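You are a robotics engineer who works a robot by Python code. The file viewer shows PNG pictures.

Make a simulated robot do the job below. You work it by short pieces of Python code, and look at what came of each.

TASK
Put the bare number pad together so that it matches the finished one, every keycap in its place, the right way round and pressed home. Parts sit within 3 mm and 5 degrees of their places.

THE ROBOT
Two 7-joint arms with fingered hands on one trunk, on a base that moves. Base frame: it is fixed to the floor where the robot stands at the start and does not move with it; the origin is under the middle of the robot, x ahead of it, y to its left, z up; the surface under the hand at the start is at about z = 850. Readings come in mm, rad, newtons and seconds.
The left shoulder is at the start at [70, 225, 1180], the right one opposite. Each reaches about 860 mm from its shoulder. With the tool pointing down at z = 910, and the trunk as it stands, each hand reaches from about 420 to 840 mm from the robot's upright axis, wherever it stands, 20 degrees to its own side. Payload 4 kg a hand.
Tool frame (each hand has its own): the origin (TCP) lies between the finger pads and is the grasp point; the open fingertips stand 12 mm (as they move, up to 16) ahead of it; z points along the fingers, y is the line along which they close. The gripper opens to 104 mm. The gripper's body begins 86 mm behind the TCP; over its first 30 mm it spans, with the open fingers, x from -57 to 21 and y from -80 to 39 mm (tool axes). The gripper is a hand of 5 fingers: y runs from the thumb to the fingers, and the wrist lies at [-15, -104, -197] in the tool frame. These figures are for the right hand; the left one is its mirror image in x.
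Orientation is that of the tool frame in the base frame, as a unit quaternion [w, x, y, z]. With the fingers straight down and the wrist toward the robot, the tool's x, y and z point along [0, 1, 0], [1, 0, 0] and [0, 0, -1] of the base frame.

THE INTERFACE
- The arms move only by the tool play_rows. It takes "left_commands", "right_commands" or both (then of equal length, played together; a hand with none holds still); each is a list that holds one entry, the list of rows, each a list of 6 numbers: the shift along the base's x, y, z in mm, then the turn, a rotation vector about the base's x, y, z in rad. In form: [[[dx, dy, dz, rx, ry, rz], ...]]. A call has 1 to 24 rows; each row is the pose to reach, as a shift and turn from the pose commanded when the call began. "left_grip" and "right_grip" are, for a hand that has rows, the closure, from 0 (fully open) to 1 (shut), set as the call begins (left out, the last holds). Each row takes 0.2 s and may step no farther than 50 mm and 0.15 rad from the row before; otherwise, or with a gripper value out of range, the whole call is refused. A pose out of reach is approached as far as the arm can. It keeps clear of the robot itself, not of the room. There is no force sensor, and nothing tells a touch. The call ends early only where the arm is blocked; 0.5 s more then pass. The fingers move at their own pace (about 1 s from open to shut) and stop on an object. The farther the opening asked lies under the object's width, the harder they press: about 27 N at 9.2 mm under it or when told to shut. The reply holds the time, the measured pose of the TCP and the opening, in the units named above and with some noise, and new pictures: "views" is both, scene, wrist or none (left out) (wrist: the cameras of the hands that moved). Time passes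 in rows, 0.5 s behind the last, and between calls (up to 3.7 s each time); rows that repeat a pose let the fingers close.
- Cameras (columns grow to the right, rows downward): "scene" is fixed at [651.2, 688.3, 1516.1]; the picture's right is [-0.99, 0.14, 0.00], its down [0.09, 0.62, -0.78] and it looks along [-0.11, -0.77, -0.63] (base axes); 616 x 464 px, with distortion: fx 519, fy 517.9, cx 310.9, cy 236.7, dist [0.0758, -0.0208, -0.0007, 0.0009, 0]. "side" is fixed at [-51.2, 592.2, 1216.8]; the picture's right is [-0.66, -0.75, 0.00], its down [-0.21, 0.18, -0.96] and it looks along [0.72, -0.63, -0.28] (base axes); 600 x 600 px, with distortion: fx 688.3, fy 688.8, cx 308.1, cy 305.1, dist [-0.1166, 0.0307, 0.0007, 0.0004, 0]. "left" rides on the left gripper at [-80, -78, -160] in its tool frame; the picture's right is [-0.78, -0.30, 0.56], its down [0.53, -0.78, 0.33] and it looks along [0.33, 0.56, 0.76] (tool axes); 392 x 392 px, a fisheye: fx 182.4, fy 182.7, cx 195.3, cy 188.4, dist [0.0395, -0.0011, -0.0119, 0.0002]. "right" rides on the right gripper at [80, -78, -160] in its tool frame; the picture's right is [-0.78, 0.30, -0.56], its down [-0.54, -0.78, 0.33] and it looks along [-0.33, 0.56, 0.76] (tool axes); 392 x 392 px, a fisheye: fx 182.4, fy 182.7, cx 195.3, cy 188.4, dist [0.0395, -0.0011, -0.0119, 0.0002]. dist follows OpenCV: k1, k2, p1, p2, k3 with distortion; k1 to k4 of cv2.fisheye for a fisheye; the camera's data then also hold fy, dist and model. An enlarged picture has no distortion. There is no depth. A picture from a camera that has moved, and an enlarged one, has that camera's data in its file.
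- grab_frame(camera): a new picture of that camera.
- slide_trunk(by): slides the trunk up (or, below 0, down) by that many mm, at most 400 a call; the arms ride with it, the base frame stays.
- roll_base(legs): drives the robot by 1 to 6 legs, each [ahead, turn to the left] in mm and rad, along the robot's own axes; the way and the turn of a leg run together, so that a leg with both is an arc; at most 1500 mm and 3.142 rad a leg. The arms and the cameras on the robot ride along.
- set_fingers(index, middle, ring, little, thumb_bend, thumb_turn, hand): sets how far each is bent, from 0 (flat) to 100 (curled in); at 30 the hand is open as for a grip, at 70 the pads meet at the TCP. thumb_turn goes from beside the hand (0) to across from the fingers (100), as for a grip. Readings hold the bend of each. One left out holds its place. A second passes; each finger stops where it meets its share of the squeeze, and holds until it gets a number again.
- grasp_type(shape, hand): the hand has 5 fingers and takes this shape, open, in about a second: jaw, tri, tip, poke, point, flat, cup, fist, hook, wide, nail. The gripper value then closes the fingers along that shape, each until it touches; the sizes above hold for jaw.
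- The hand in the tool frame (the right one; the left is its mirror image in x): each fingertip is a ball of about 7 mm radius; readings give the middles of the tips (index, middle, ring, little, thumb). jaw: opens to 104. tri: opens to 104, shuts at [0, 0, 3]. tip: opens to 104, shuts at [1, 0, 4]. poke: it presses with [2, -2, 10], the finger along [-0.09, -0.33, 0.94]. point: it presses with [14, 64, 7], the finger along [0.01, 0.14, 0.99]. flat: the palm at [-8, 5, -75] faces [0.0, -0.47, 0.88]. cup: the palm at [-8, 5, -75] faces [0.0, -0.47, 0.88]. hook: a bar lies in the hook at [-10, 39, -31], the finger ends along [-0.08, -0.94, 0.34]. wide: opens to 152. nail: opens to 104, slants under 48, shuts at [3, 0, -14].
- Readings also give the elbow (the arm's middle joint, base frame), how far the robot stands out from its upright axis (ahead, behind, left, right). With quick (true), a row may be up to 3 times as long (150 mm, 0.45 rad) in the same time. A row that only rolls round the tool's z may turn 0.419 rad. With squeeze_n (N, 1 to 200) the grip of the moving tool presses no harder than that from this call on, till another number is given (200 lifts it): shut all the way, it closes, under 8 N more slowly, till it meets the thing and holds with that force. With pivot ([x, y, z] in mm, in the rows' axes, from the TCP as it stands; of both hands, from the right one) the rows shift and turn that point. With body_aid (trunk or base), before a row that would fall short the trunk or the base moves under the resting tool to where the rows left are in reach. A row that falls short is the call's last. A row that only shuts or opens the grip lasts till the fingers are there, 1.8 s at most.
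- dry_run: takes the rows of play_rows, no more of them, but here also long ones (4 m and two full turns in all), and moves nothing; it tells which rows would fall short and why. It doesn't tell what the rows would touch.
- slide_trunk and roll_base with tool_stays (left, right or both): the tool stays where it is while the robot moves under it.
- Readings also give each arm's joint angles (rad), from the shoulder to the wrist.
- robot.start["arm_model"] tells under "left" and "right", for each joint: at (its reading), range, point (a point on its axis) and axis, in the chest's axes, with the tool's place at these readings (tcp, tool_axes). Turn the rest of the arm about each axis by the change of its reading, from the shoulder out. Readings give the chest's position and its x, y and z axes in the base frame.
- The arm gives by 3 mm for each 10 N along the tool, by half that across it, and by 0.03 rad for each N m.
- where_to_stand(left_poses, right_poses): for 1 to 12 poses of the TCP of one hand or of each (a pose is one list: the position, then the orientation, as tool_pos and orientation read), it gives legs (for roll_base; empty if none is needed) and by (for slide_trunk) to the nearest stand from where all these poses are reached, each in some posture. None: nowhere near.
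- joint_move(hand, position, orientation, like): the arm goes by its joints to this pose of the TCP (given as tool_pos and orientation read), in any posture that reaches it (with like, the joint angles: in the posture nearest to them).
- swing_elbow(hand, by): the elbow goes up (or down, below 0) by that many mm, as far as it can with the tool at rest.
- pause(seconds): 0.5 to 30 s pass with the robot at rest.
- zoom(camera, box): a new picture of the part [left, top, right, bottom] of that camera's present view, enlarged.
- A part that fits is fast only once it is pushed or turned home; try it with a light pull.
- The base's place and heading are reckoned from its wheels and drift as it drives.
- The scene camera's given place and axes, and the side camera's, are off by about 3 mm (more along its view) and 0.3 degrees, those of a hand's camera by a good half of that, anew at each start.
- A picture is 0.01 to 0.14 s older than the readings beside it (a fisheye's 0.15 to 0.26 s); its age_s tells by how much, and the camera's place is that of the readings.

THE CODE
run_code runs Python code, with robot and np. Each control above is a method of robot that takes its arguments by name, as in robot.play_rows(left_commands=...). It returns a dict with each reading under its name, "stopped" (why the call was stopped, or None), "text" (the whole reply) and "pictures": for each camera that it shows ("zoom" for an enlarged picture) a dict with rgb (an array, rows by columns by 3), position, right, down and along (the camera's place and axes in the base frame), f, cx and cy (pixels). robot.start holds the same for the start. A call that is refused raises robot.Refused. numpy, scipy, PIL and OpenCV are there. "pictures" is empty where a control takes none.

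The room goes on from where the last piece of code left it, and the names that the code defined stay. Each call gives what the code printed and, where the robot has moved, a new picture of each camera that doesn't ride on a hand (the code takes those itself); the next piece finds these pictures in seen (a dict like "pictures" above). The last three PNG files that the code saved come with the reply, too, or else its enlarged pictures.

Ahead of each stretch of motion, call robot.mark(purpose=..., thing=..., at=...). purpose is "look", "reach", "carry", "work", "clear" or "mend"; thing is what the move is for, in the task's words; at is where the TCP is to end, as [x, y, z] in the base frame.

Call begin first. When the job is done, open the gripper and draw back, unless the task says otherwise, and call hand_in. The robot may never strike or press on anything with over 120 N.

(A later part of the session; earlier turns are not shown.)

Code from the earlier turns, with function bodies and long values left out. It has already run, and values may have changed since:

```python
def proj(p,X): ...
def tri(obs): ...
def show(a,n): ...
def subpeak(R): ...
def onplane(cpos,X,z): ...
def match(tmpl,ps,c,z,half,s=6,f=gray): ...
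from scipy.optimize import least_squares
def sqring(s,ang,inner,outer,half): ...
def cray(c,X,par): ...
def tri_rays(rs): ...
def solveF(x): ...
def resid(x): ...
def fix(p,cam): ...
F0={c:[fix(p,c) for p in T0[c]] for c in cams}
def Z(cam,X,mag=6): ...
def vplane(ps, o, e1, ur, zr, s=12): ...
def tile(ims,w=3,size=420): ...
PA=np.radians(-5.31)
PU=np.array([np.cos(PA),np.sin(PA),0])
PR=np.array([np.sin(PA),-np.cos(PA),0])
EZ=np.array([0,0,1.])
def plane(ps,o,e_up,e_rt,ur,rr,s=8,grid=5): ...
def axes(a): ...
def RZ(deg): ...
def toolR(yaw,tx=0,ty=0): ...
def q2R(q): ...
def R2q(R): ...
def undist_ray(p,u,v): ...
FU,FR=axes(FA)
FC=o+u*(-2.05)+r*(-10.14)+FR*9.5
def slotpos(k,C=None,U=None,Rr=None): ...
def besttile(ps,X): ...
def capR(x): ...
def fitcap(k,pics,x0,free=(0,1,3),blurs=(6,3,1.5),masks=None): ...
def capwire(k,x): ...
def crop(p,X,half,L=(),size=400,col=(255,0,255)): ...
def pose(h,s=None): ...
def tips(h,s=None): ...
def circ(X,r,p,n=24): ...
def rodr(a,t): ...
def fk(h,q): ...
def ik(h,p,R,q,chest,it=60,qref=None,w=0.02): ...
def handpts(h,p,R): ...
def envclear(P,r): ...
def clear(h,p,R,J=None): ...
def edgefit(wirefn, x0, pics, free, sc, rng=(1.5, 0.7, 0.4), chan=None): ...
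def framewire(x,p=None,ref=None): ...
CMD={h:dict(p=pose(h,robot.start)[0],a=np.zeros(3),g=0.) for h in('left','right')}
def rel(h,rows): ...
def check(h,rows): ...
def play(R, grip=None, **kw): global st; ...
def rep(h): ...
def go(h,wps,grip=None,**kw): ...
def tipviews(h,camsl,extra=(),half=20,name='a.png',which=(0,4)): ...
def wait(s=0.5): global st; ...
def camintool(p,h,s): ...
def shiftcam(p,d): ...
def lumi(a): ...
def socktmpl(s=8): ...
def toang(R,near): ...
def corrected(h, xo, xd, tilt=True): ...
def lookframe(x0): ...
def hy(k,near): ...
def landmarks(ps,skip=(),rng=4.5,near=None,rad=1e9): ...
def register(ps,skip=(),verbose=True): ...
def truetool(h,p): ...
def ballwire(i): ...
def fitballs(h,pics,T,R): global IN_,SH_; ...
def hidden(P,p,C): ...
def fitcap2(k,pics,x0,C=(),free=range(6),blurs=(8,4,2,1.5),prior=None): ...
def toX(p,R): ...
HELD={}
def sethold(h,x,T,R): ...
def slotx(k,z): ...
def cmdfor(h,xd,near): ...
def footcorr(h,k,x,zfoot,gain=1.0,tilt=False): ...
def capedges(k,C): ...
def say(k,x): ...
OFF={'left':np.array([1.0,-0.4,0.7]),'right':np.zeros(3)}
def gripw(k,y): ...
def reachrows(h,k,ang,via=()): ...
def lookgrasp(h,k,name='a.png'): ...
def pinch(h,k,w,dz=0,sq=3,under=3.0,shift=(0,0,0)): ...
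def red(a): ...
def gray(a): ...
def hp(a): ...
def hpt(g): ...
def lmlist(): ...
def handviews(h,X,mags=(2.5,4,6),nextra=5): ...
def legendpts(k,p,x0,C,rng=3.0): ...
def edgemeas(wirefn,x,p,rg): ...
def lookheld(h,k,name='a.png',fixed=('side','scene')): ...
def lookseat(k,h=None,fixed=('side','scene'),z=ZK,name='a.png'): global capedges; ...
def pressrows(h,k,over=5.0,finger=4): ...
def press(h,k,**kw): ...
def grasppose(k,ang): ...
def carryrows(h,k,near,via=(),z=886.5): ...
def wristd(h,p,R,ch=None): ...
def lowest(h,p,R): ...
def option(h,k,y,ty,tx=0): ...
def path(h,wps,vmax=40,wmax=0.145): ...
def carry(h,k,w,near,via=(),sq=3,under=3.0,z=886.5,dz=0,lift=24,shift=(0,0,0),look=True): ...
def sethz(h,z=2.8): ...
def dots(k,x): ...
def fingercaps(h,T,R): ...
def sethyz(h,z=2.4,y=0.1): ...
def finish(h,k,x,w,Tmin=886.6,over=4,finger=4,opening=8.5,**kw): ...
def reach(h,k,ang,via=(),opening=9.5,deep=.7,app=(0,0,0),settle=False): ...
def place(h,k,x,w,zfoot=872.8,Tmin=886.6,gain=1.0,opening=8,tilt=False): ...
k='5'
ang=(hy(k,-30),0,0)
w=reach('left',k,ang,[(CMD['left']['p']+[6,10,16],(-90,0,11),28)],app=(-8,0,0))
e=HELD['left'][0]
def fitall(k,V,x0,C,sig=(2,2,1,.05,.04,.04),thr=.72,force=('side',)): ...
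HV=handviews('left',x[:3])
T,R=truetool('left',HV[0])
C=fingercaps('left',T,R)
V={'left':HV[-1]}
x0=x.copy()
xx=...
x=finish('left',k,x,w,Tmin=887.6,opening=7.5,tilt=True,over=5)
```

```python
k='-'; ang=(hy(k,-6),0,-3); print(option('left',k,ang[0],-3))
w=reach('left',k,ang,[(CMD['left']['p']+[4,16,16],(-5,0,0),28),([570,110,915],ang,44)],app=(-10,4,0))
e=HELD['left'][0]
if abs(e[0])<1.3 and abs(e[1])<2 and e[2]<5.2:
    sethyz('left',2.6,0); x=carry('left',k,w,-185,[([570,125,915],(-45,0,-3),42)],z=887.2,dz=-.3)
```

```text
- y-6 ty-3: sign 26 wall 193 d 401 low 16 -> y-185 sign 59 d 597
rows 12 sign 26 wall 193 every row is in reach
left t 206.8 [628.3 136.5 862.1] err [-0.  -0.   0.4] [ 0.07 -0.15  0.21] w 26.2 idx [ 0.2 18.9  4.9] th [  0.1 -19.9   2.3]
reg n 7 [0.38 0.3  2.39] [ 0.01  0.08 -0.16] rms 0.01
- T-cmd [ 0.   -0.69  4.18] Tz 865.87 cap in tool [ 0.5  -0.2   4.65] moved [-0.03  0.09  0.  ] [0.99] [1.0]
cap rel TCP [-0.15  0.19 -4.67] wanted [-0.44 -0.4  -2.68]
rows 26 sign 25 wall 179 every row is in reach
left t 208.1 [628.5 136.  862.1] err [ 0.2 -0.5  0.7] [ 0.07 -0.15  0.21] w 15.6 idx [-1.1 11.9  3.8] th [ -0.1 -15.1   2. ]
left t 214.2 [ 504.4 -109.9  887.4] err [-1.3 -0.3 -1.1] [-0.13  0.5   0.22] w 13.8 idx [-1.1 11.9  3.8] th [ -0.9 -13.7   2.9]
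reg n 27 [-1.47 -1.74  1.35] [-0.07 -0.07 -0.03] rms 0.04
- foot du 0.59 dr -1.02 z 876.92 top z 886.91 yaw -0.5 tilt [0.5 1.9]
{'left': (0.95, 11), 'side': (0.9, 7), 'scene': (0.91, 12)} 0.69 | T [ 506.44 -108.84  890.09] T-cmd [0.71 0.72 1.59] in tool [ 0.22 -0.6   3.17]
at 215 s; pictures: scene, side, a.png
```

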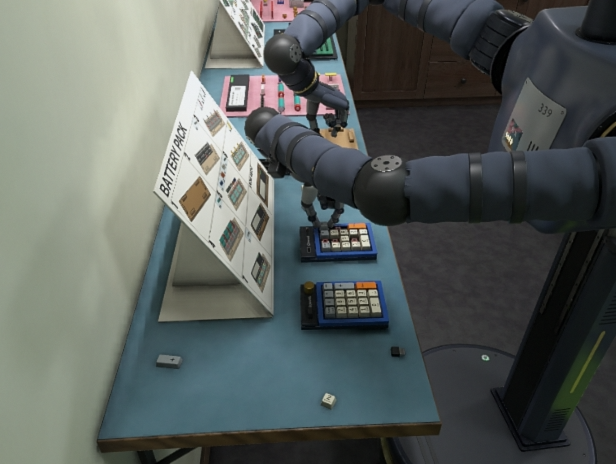

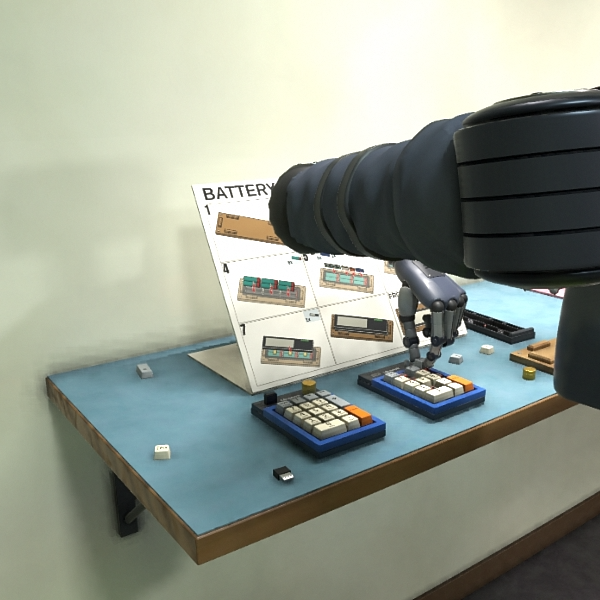

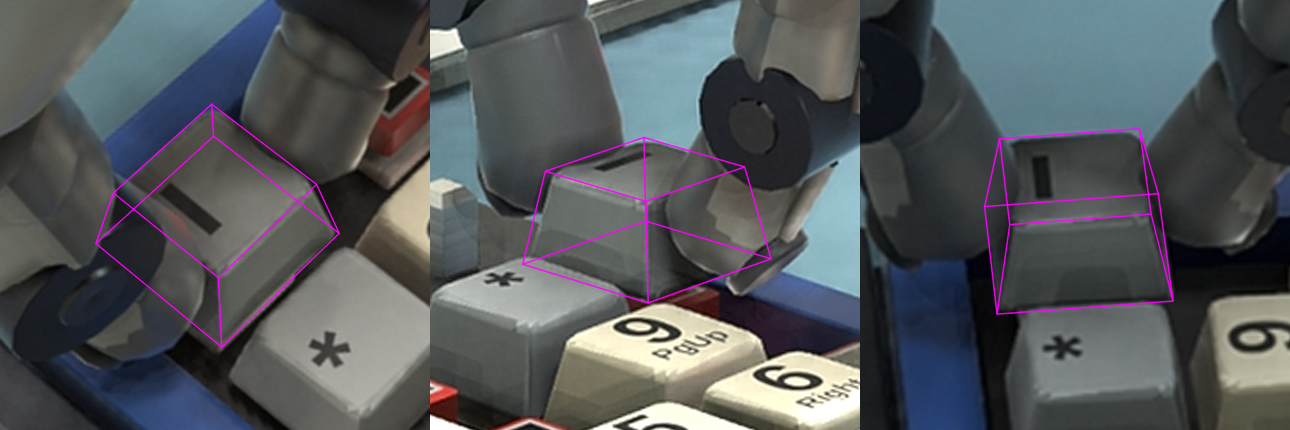

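```python
x=finish('left',k,x,w,Tmin=886.8,opening=7.5)
```

```text
left t 215.6 [ 505.7 -110.2  886.5] err [0.6 0.3 1.3] [-0.06  0.4   0.3 ] w 13.8 idx [-1.1 11.9  3.8] th [ -0.9 -13.7   2.9]
left t 216.9 [ 505.6 -110.3  886.3] err [0.5 0.2 1.1] [-0.06  0.4   0.14] w 21.9 idx [-0.8 17.9  4.7] th [  0.1 -18.6   3.4]
reg n 27 [-0.97 -1.71  1.08] [-0.02 -0.16 -0.09] rms 0.04
- foot du 0.25 dr 0.05 z 868.78 top z 878.78 yaw 0.0 tilt [0.  0.1]
{'left': 0.92, 'side': 0.91, 'scene': 0.93} 0.24
left t 218.6 [ 486.7 -108.2  894.1] err [ 1.5  0.2 -0.6] [-0.07  0.24  0.3 ] w 22.9 idx [-0.8 17.9  4.7] th [  0.1 -18.6   3.4]
reg n 16 [-2.36 -1.63 -0.58] [-0.04 -0.18 -0.12] rms 0.04
- foot du 0.06 dr -0.02 z 869.11 top z 879.11 yaw 0.8 tilt [-0.1  0.1]
{'left': 0.69, 'side': 0.89, 'scene': 0.88} 0.83
CLICKED -
at 219 s; pictures: scene, side, a.png
```

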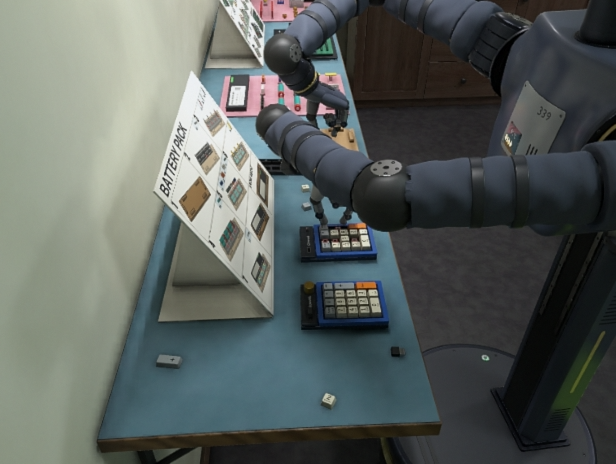

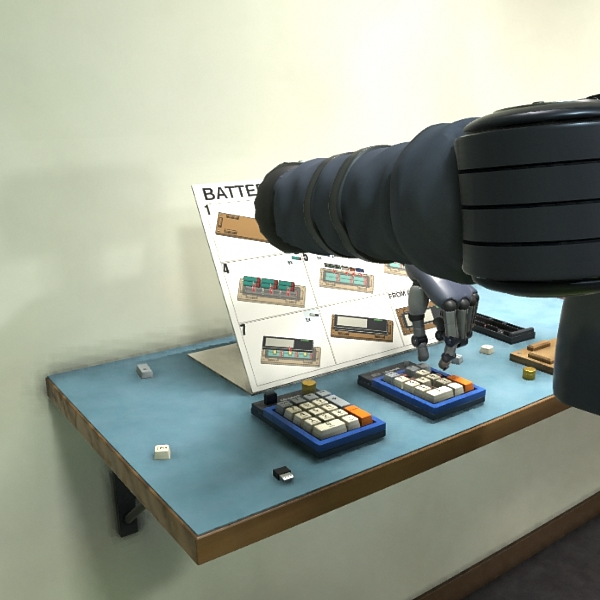

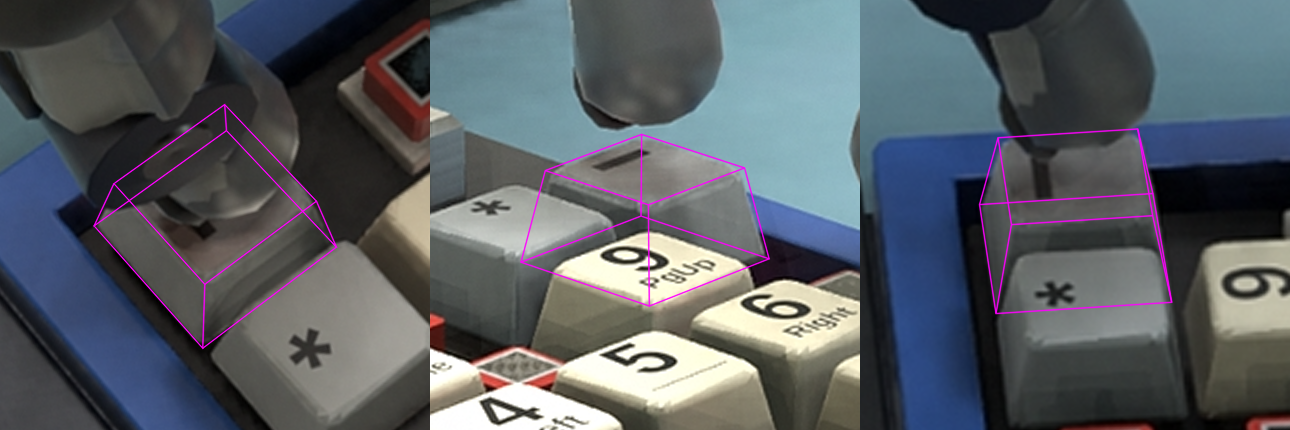

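```python
k='2'; ang=(hy(k,-123),0,0)
w=reach('left',k,ang,[(CMD['left']['p']+[0,16,18],None,28)],deep=.3)
e=HELD['left'][0]
if abs(e[0])<1.3 and abs(e[1])<2 and e[2]<5.4:
    sethyz('left',3.2,0); x=carry('left',k,w,-5,[([535,200,912],(-105,0,0),42)],z=891.2,dz=0)
```

```text
rows 14 sign 74 wall 191 every row is in reach
left t 221.8 [561.9 264.5 862. ] err [ 0.3  0.6 -0.1] [-0.5  -0.09  0.12] w 23.7 idx [-0.2 19.6  4.4] th [  0.1 -18.6   3.4]
reg n 7 [ 0.77 -2.94  0.74] [ 0.01  0.07 -0.1 ] rms 0.03
2 T-cmd [ 0.34 -0.38  1.9 ] Tz 864.00 cap in tool [-0.53 -0.58  2.79] moved [-0.06 -0.02  0.  ] [0.98] [1.0]
cap rel TCP [-0.07  0.77 -2.8 ] wanted [-0.03  0.5  -2.7 ]
rows 19 sign 98 wall 207 every row is in reach
left t 222.9 [561.8 264.5 862. ] err [ 0.2  0.6 -0.1] [-0.5  -0.09  0.12] w 13.5 idx [-0.7 11.7  3.9] th [  0.4 -14.3   2. ]
left t 227.2 [453.  -65.6 894.1] err [0.5 0.5 1. ] [-0.1  -0.19  0.14] w 12.9 idx [-0.7 11.7  3.9] th [ -0.6 -13.9   3.9]
reg n 11 [ 1.17  1.22 -0.03] [-0.01  0.01  0.03] rms 0.04
2 foot du 0.19 dr 1.09 z 880.55 top z 890.55 yaw -0.1 tilt [-0.8  0.8]
{'left': (0.91, 12), 'side': (0.88, 9), 'scene': (0.64, 0)} 0.82 | T [452.97 -66.54 894.41] T-cmd [ 0.47 -0.4   1.31] in tool [-1.15  0.09  3.86]
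at 228 s; pictures: scene, side, a.png
```

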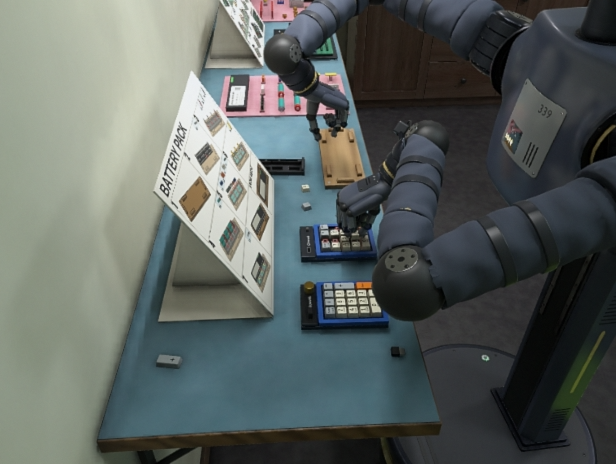

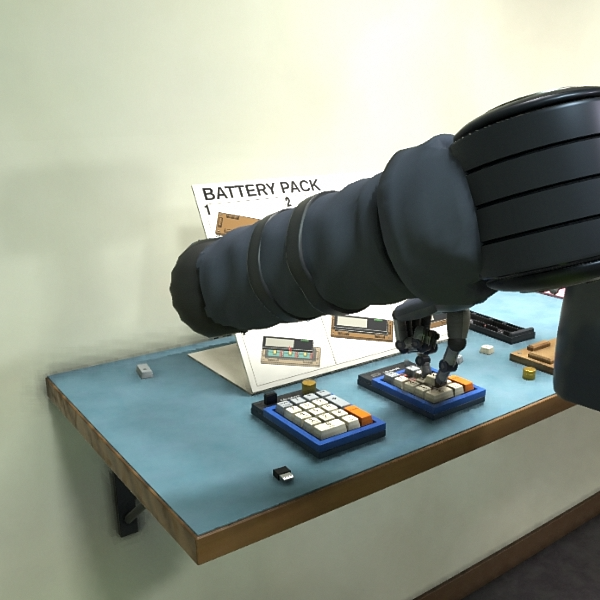

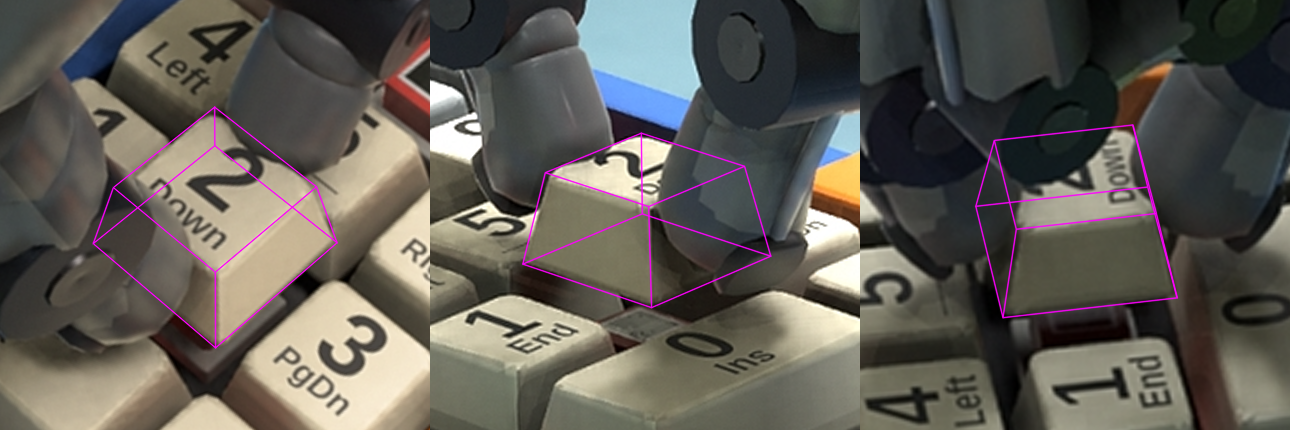

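```python
def lowerto(h,k,x,Tz,tilt=False,gain=1.0):
    p,a=footcorr(h,k,x,0,gain,tilt); T=x[:3]-CMD[h]['R'].apply(HELD[h][0]); p[2]=CMD[h]['p'][2]+Tz-T[2]
    dz=CMD[h]['p'][2]-p[2]
    go(h,[(p+EZ*dz*.7,a),(p,a)] if dz>1.2 else [(p,a)]); wait(); return lookheld(h,k)
x=lowerto('left',k,x,891.9)
```

```text
left t 228.4 [452.5 -65.  890.4] err [ 0.1  0.  -0.2] [-0.01 -0.11  0.07] w 12.4 idx [-0.7 11.7  3.9] th [ -0.6 -13.9   3.9]
reg n 11 [1.09 1.26 0.  ] [ 0.01  0.02 -0.1 ] rms 0.04
2 foot du -0.47 dr 0.07 z 878.34 top z 888.34 yaw -0.2 tilt [-0.5  0.9]
{'left': (0.9, 12), 'side': (0.87, 10), 'scene': (0.62, 0)} 0.76 | T [452.52 -65.55 892.14] T-cmd [ 0.11 -0.5   1.55] in tool [-1.13 -0.    3.79]
at 229 s; pictures: scene, side, a.png
```

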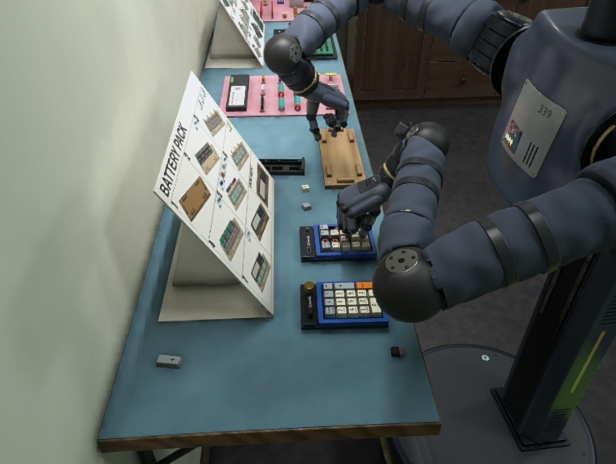

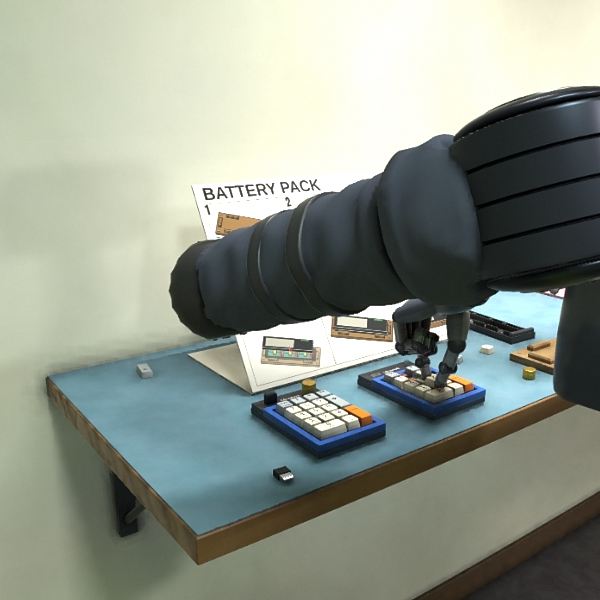

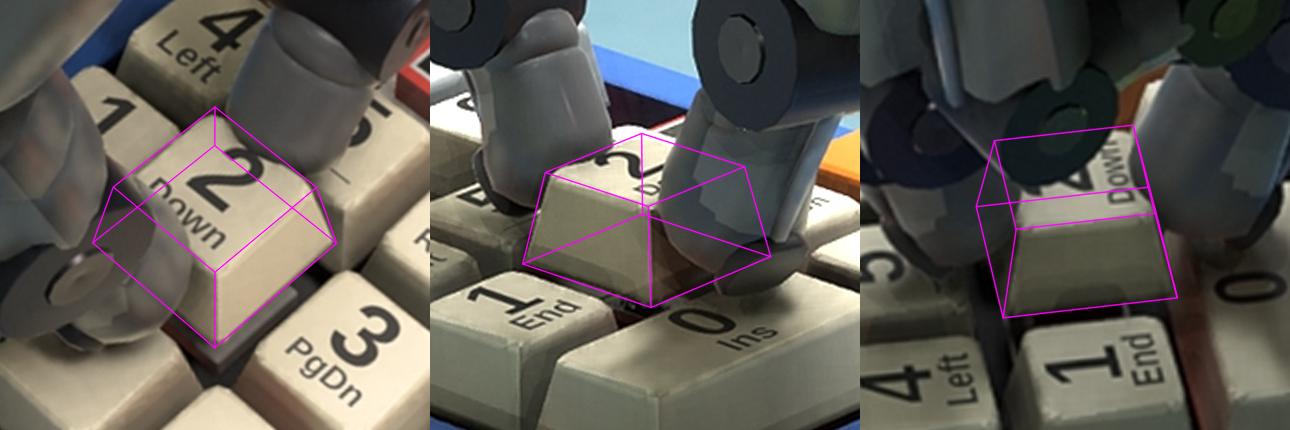

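```python
p=CMD['left']['p']+0.35*PU-EZ*.8
go('left',[(p,None)]); go('left',[(p,None)],grip=22); x=lookseat(k,'left')
```

```text
left t 229.5 [452.8 -65.  890. ] err [0.  0.1 0.2] [-0.1  -0.19  0.07] w 12.4 idx [-0.7 11.7  3.9] th [ -0.6 -13.9   3.9]
left t 230.8 [452.8 -65.  890. ] err [0.  0.1 0.2] [-0.1  -0.19  0.07] w 22.2 idx [ 0.1 17.5  3.7] th [ -0.6 -18.1   2.9]
reg n 12 [0.91 0.12 0.86] [-0.05 -0.05 -0.16] rms 0.04
2 foot du -0.06 dr 0.10 z 868.72 top z 878.72 yaw -0.1 tilt [ 0. -0.]
{'left': 0.93, 'side': 0.91, 'scene': 0.94} 0.18
at 231 s; pictures: scene, side, a.png
```

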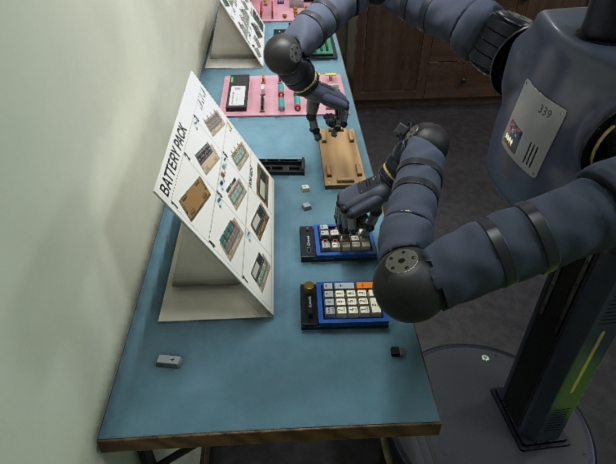

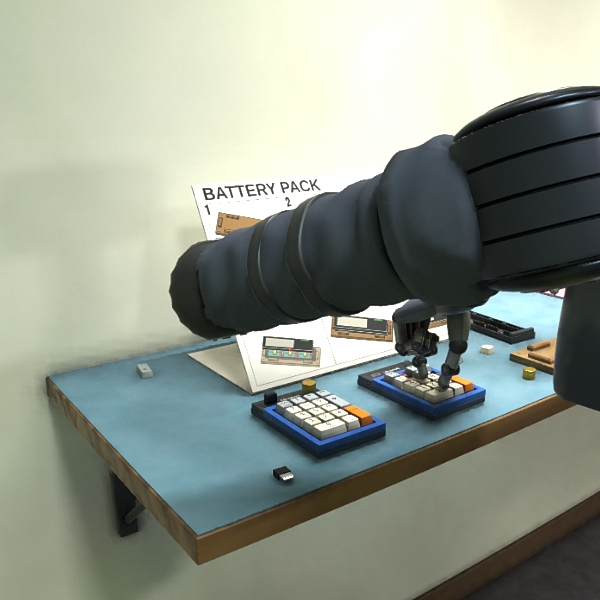

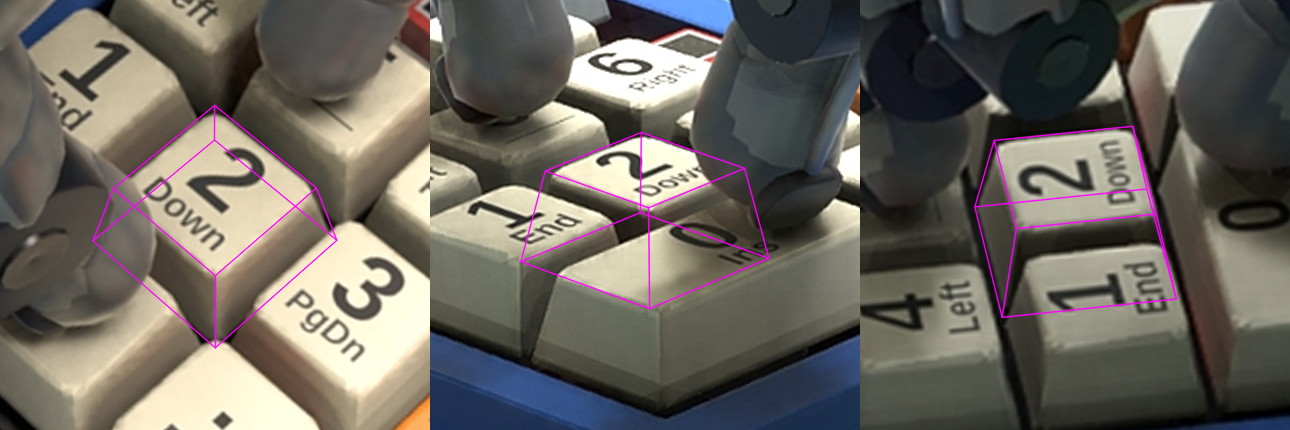

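```python
x=press('left',k,over=4.5)
k='+'; ang=(hy(k,-15),0,-6); print(option('left',k,ang[0],-6)); OFF['left']=np.array([0.0,-0.3,1.9])
w=reach('left',k,ang,[(CMD['left']['p']+[4,16,16],(-5,0,0),28),([575,150,915],ang,44),([700,195,905],ang,44)],app=(-22,14,0),deep=1.2,settle=True)
```

```text
left t 232.5 [472.4 -67.4 895.3] err [0.2 0.4 0.3] [-0.18 -0.11  0.07] w 21.1 idx [-0.1 19.   3.6] th [  0.  -19.3   3.7]
reg n 16 [ 2.02  0.17 -2.05] [0.04 0.06 0.04] rms 0.04
2 foot du -0.01 dr -0.07 z 869.16 top z 879.16 yaw -0.1 tilt [-0.1  0. ]
{'left': None, 'side': 0.92, 'scene': 0.9} 0.03
CLICKED 2
+ y-15 ty-6: sign 24 wall 29 d 568 low 16 -> y-185 sign 83 d 580
rows 18 sign 23 wall 29 every row is in reach
left t 236.5 [794.  162.3 862. ] err [0.3 1.7 1.2] [ 0.18 -0.1   0.04] w 42.4 idx [-0.6 28.9  3.3] th [  0.6 -29.5   3.2]
reg n 1 [ 0.53 -1.15  0.03] [-0.02 -0.01 -0.01] rms 0.00
+ T-cmd [ 0.13 -0.77  2.14] Tz 862.89 cap in tool [-0.02 -0.64  1.7 ] moved [ 0.   -0.04  0.  ] [0.87] [1.0]
cap rel TCP [-0.67  0.02 -1.69] wanted [-0.54 -0.45 -2.65]
at 237 s; pictures: scene, side, a.png
```

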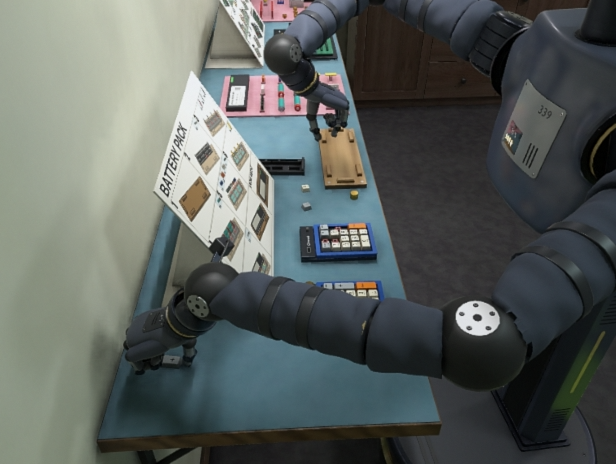

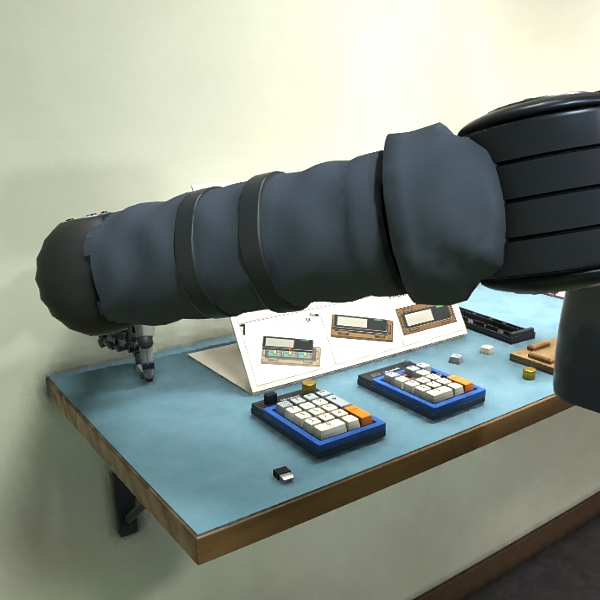

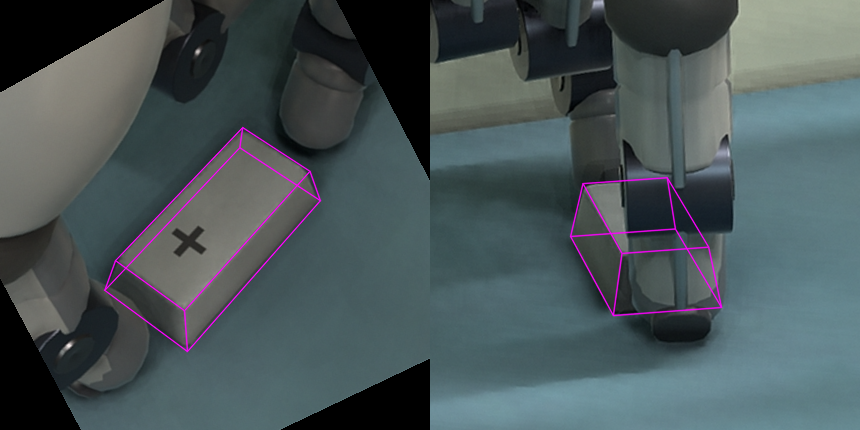

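```python
sethyz('left',2.8,0); OFF['left']=np.array([0.6,0.4,1.5])
x=carry('left',k,w,-185,[([735,192,900],(-32,0,-6),42),([595,180,912],(-65,0,-6),44)],z=891.5,sq=2,under=2.5)
```

```text
rows 25 sign 25 wall 29 every row is in reach
left t 237.7 [793.4 162.7 862.8] err [-0.3  2.1  2. ] [ 0.27 -0.03  0.03] w 34.2 idx [-0.7 22.8  4.2] th [  0.2 -26.7   2.7]
left t 243.6 [ 478.  -106.5  892.1] err [ 1.   1.3 -0.9] [0.03 0.27 0.41] w 30.5 idx [-0.3 21.9  4.8] th [ -0.1 -26.    2.8]
reg n 27 [-1.19 -1.18  0.24] [-0.08 -0.03 -0.07] rms 0.05
+ foot du 1.74 dr 0.23 z 881.09 top z 891.09 yaw -0.1 tilt [-0.3 -0.9]
{'left': (0.88, 24), 'side': (0.89, 24), 'scene': (0.89, 21)} 0.58 | T [ 478.97 -107.41  894.31] T-cmd [1.94 0.34 1.31] in tool [ 0.43 -0.25  3.19]
at 244 s; pictures: scene, side, a.png
```

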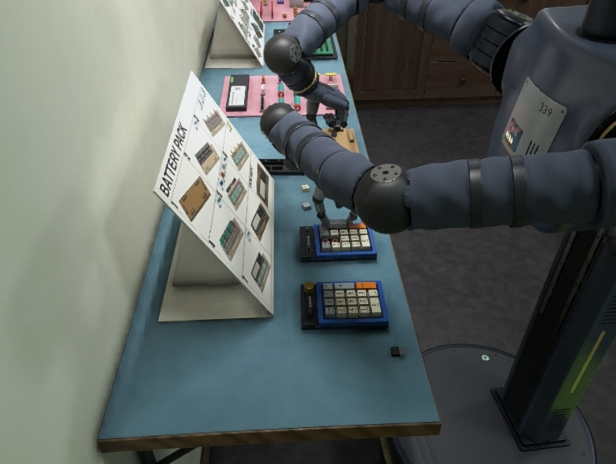

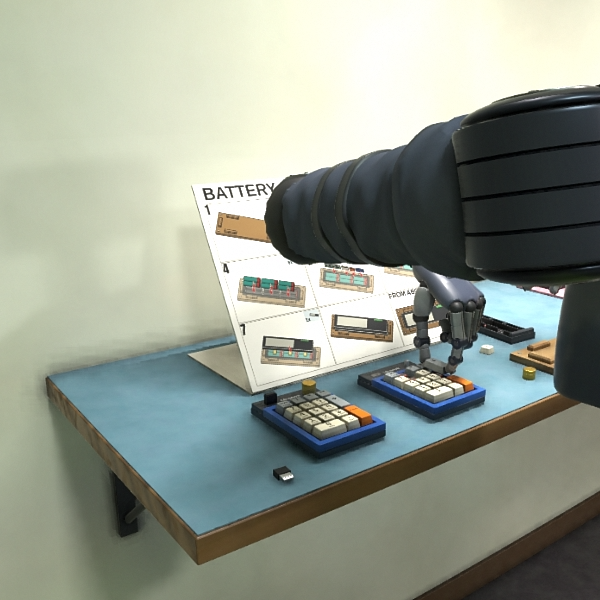

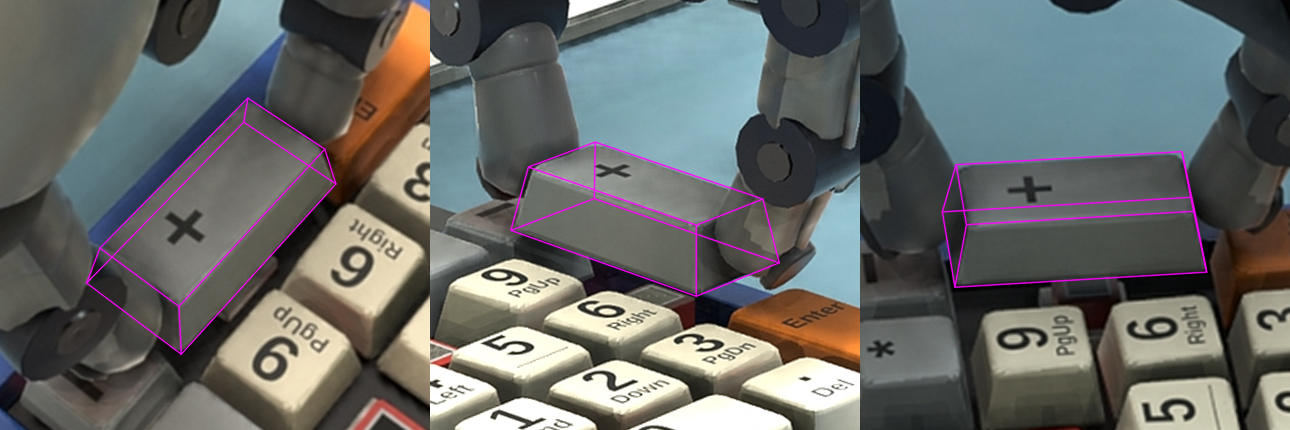

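```python
x=lowerto('left',k,x,891.2)
```

```text
left t 244.8 [ 476.4 -107.3  890. ] err [1.1 0.1 0.1] [0.03 0.27 0.27] w 30.5 idx [-0.3 21.9  4.8] th [ -0.1 -26.    2.8]
reg n 15 [-2.51 -0.89  0.91] [ 0.01 -0.09  0.07] rms 0.03
+ foot du -0.44 dr 0.43 z 878.48 top z 888.47 yaw 0.0 tilt [ 0.3 -0.9]
{'left': (0.88, 23), 'side': (0.87, 27), 'scene': (0.88, 24)} 0.66 | T [ 476.61 -107.57  891.54] T-cmd [ 1.29 -0.2   1.65] in tool [ 0.34 -0.42  3.05]
at 245 s; pictures: scene, side, a.png
```

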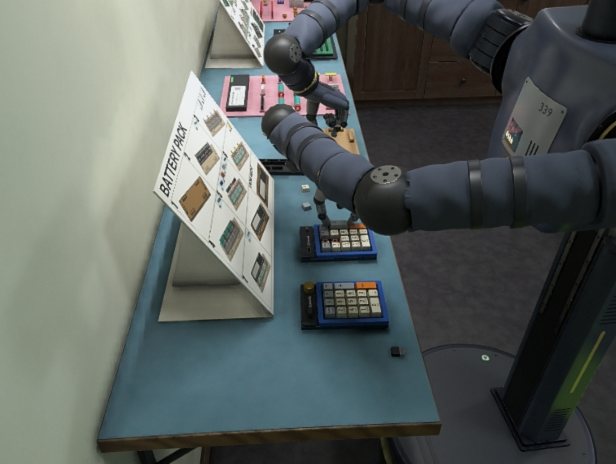

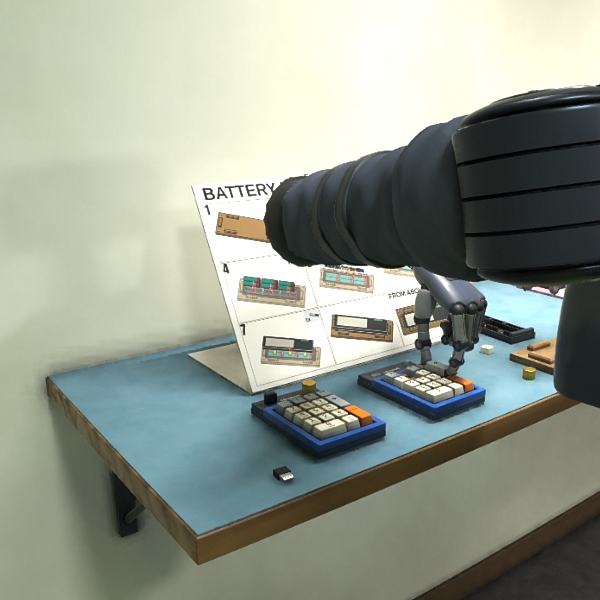

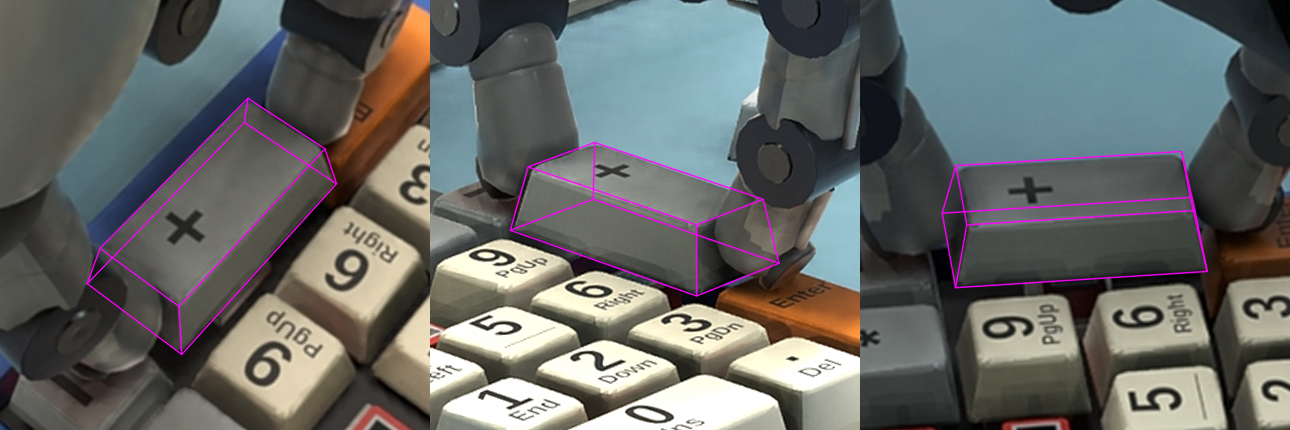

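```python
p=CMD['left']['p']+0.3*PU-0.5*PR-EZ*.9
go('left',[(p,None)]); go('left',[(p,None)],grip=w+7); x=lookseat(k,'left')
if x[2]<879.3 and np.abs(x[4:]).max()<.04: x=press('left',k,over=4.5)
```

```text
left t 245.7 [ 476.3 -107.1  889.9] err [ 0.6 -0.2  0.9] [0.03 0.27 0.27] w 30.8 idx [ 0.2 22.1  4. ] th [ -0.1 -26.    2.8]
left t 246.8 [ 476.2 -106.4  890. ] err [0.5 0.5 1. ] [0.03 0.27 0.27] w 41.8 idx [-0.1 27.1  4. ] th [  1.9 -30.2   2.1]
reg n 15 [-2.28 -0.07  1.63] [-0.04 -0.24 -0.  ] rms 0.03
+ foot du 0.08 dr -0.22 z 868.82 top z 878.82 yaw 0.2 tilt [0. 0.]
{'left': 0.88, 'side': 0.89, 'scene': 0.88} 0.26
left t 248.7 [ 447.8 -104.4  896.4] err [-0.   0.7  1.8] [0.03 0.27 0.27] w 39.3 idx [-0.1 28.3  3.8] th [  0.5 -29.1   2.5]
reg n 17 [-2.56 -1.2  -1.02] [-0.06 -0.42  0.08] rms 0.04
+ foot du 0.05 dr -0.16 z 869.22 top z 879.22 yaw 0.1 tilt [-0.1 -0. ]
{'left': 0.64, 'side': 0.86, 'scene': 0.81} 0.14
CLICKED +
at 249 s; pictures: scene, side, a.png
```

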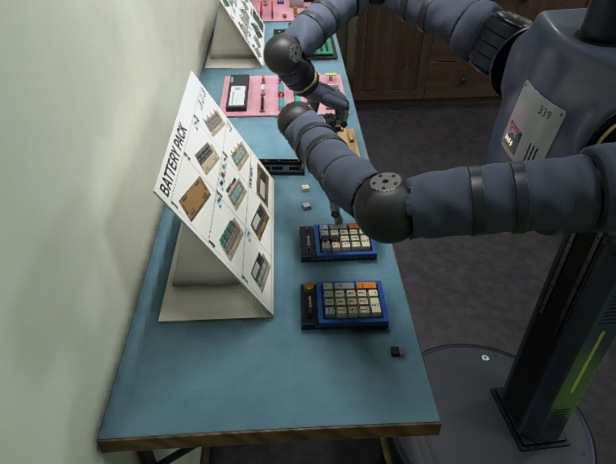

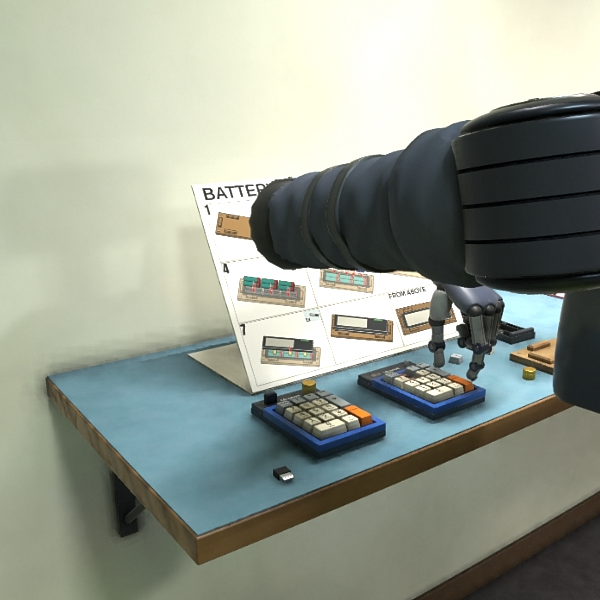

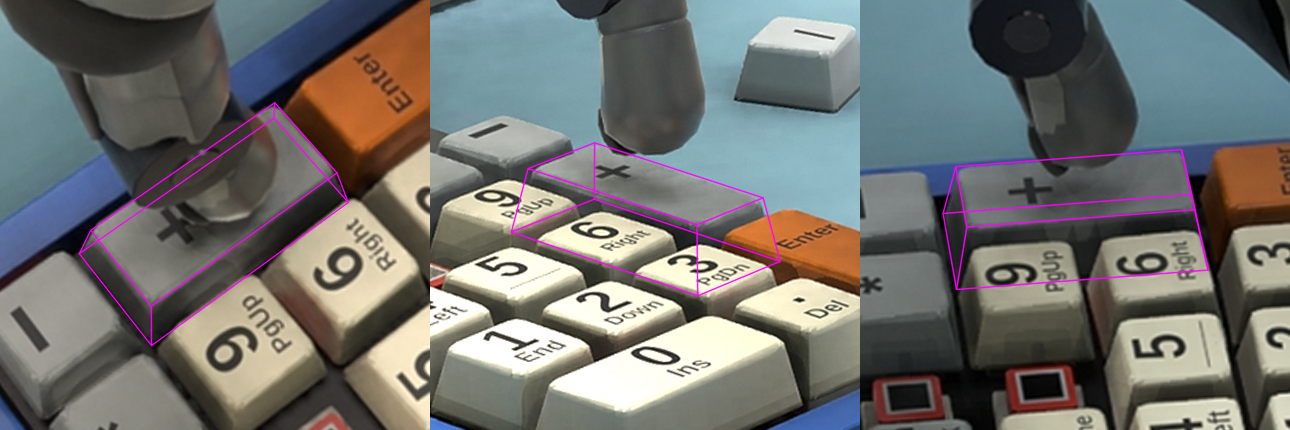

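```python
X=np.array([443,194,855.]); pd={c:Z(c,X,9) for c in('side','scene')}
u,r_=axes(np.radians(-5))
ims=[plane(p,[443,194,859.6],u,r_,(-20,20),(-16,16),13) for p in(pd['side'],pd['scene'],F0['left'])]
Xf=FC*[1,1,0]+FU*71-FR*28+EZ*875; pf_={c:Z(c,Xf,9) for c in('side','scene')}
ims+=[plane(p,np.r_[Xf[:2],880.5],FU,FR,(-20,20),(-16,16),13) for p in(pf_['side'],pf_['scene'],F0['left'])]
show(tile(ims,3,416),'a.png')
```

```text
at 249 s; pictures: a.png
```

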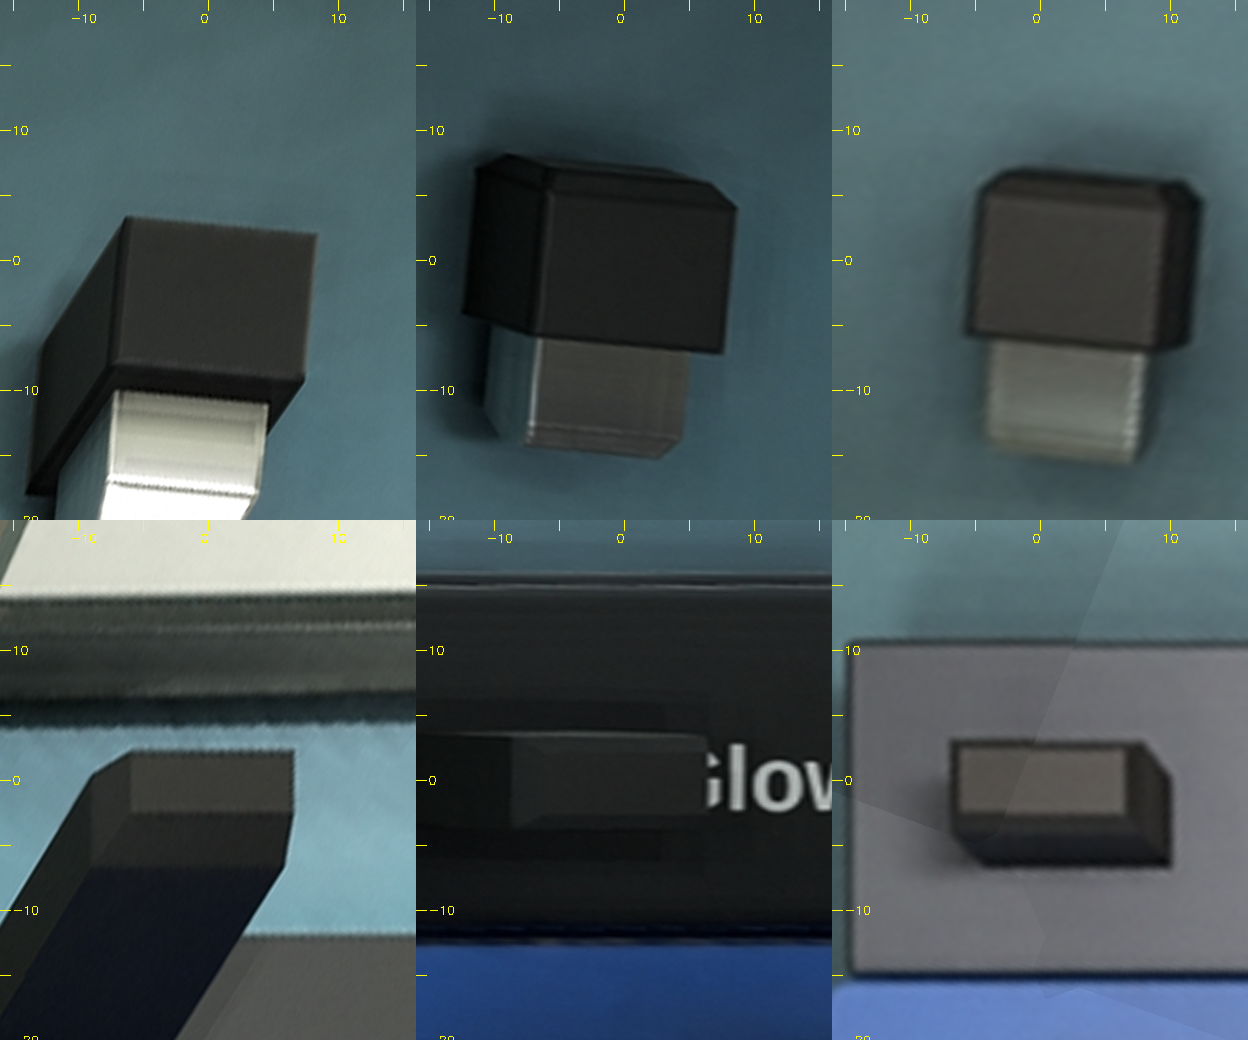

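```python
def ring(a,hw,ht): return np.array([[a,hw,ht],[a,-hw,ht],[a,-hw,-ht],[a,hw,-ht]])
DG=[ring(6.5,6.25,2.5),ring(5.0,7.25,3.5),ring(-6.5,7.25,3.5),ring(-6.5,6,2.25),ring(-14,6,2.25),ring(-15.5,5.0,1.25)]
def dgwire(p,R):
    G=[R.apply(g)+p for g in DG]; L=[]
    for j,g in enumerate(G):
        L+=[(g[i],g[(i+1)%4]) for i in range(4)]
        if j in(0,1,3,4): L+=[(g[i],G[j+1][i]) for i in range(4)]
    return L
def dgtop(x,p=None,ref=None):
    G=[capR(x).apply(g)+x[:3] for g in DG]
    return [(G[1][1],G[2][1]),(G[1][0],G[2][0]),(G[2][0],G[2][1]),(G[3][0],G[4][0]),(G[3][1],G[4][1]),(G[2][3],G[1][3])]
x0=np.r_[np.array([443,194,854.7])+0.5*u-0.6*r_,np.radians(-9.8),0,0]
ims=[crop(p,x0[:3],17,dgwire(x0[:3],capR(x0)),430) for p in(pd['side'],pd['scene'],F0['left'])]
DX,n,e=edgefit(dgtop,x0,[pd['side'],pd['scene']],[0,1,3],np.array([1,1,.05]),rng=(1,.6,.4)); print(DX[:3],np.degrees(DX[3]),n,e)
ims+=[crop(p,x0[:3],17,dgwire(DX[:3],capR(DX)),430) for p in(pd['side'],pd['scene'],F0['left'])]
show(tile(ims,3,430),'a.png')
```

```text
[442.90009893 194.74249922 854.7       ] -12.695371870281573 16 0.16
at 249 s; pictures: a.png
```

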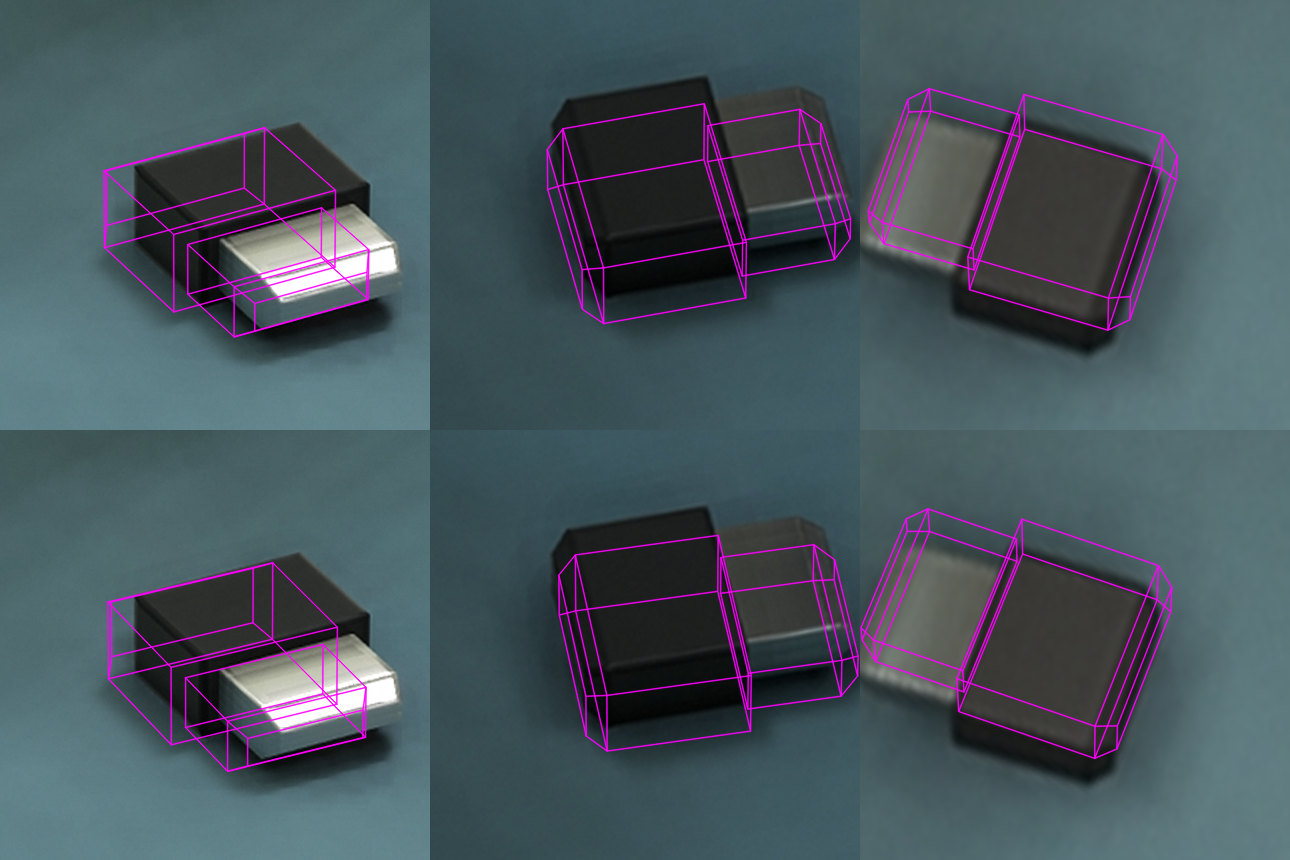

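```python
import inspect
X=np.array([443.2,191.3,854.7])
pd={c:Z(c,X,6) for c in('side','scene')}
x0=np.r_[X,np.radians(-9.8),0,0]
pics=[pd['side'],pd['scene'],F0['left']]
DX,n,e=edgefit(dgtop,x0,pics,[0,1,3],np.array([1,1,.05]),rng=(1.2,.6,.4))
print(DX,np.degrees(DX[3]),n,e)
ims=[]
for p in pics:
    ims.append(crop(p,X+[-4,0,0],18,(),500))
for p in pics:
    ims.append(crop(p,X+[-4,0,0],18,dgwire(DX[:3],capR(DX)),500))
show(tile(ims,3,500),'a.png')
```

```text
[ 4.42457345e+02  1.92141054e+02  8.54700000e+02 -1.82830074e-01
  0.00000000e+00  0.00000000e+00] -10.475391617517188 37 0.11
at 249 s; pictures: a.png
```

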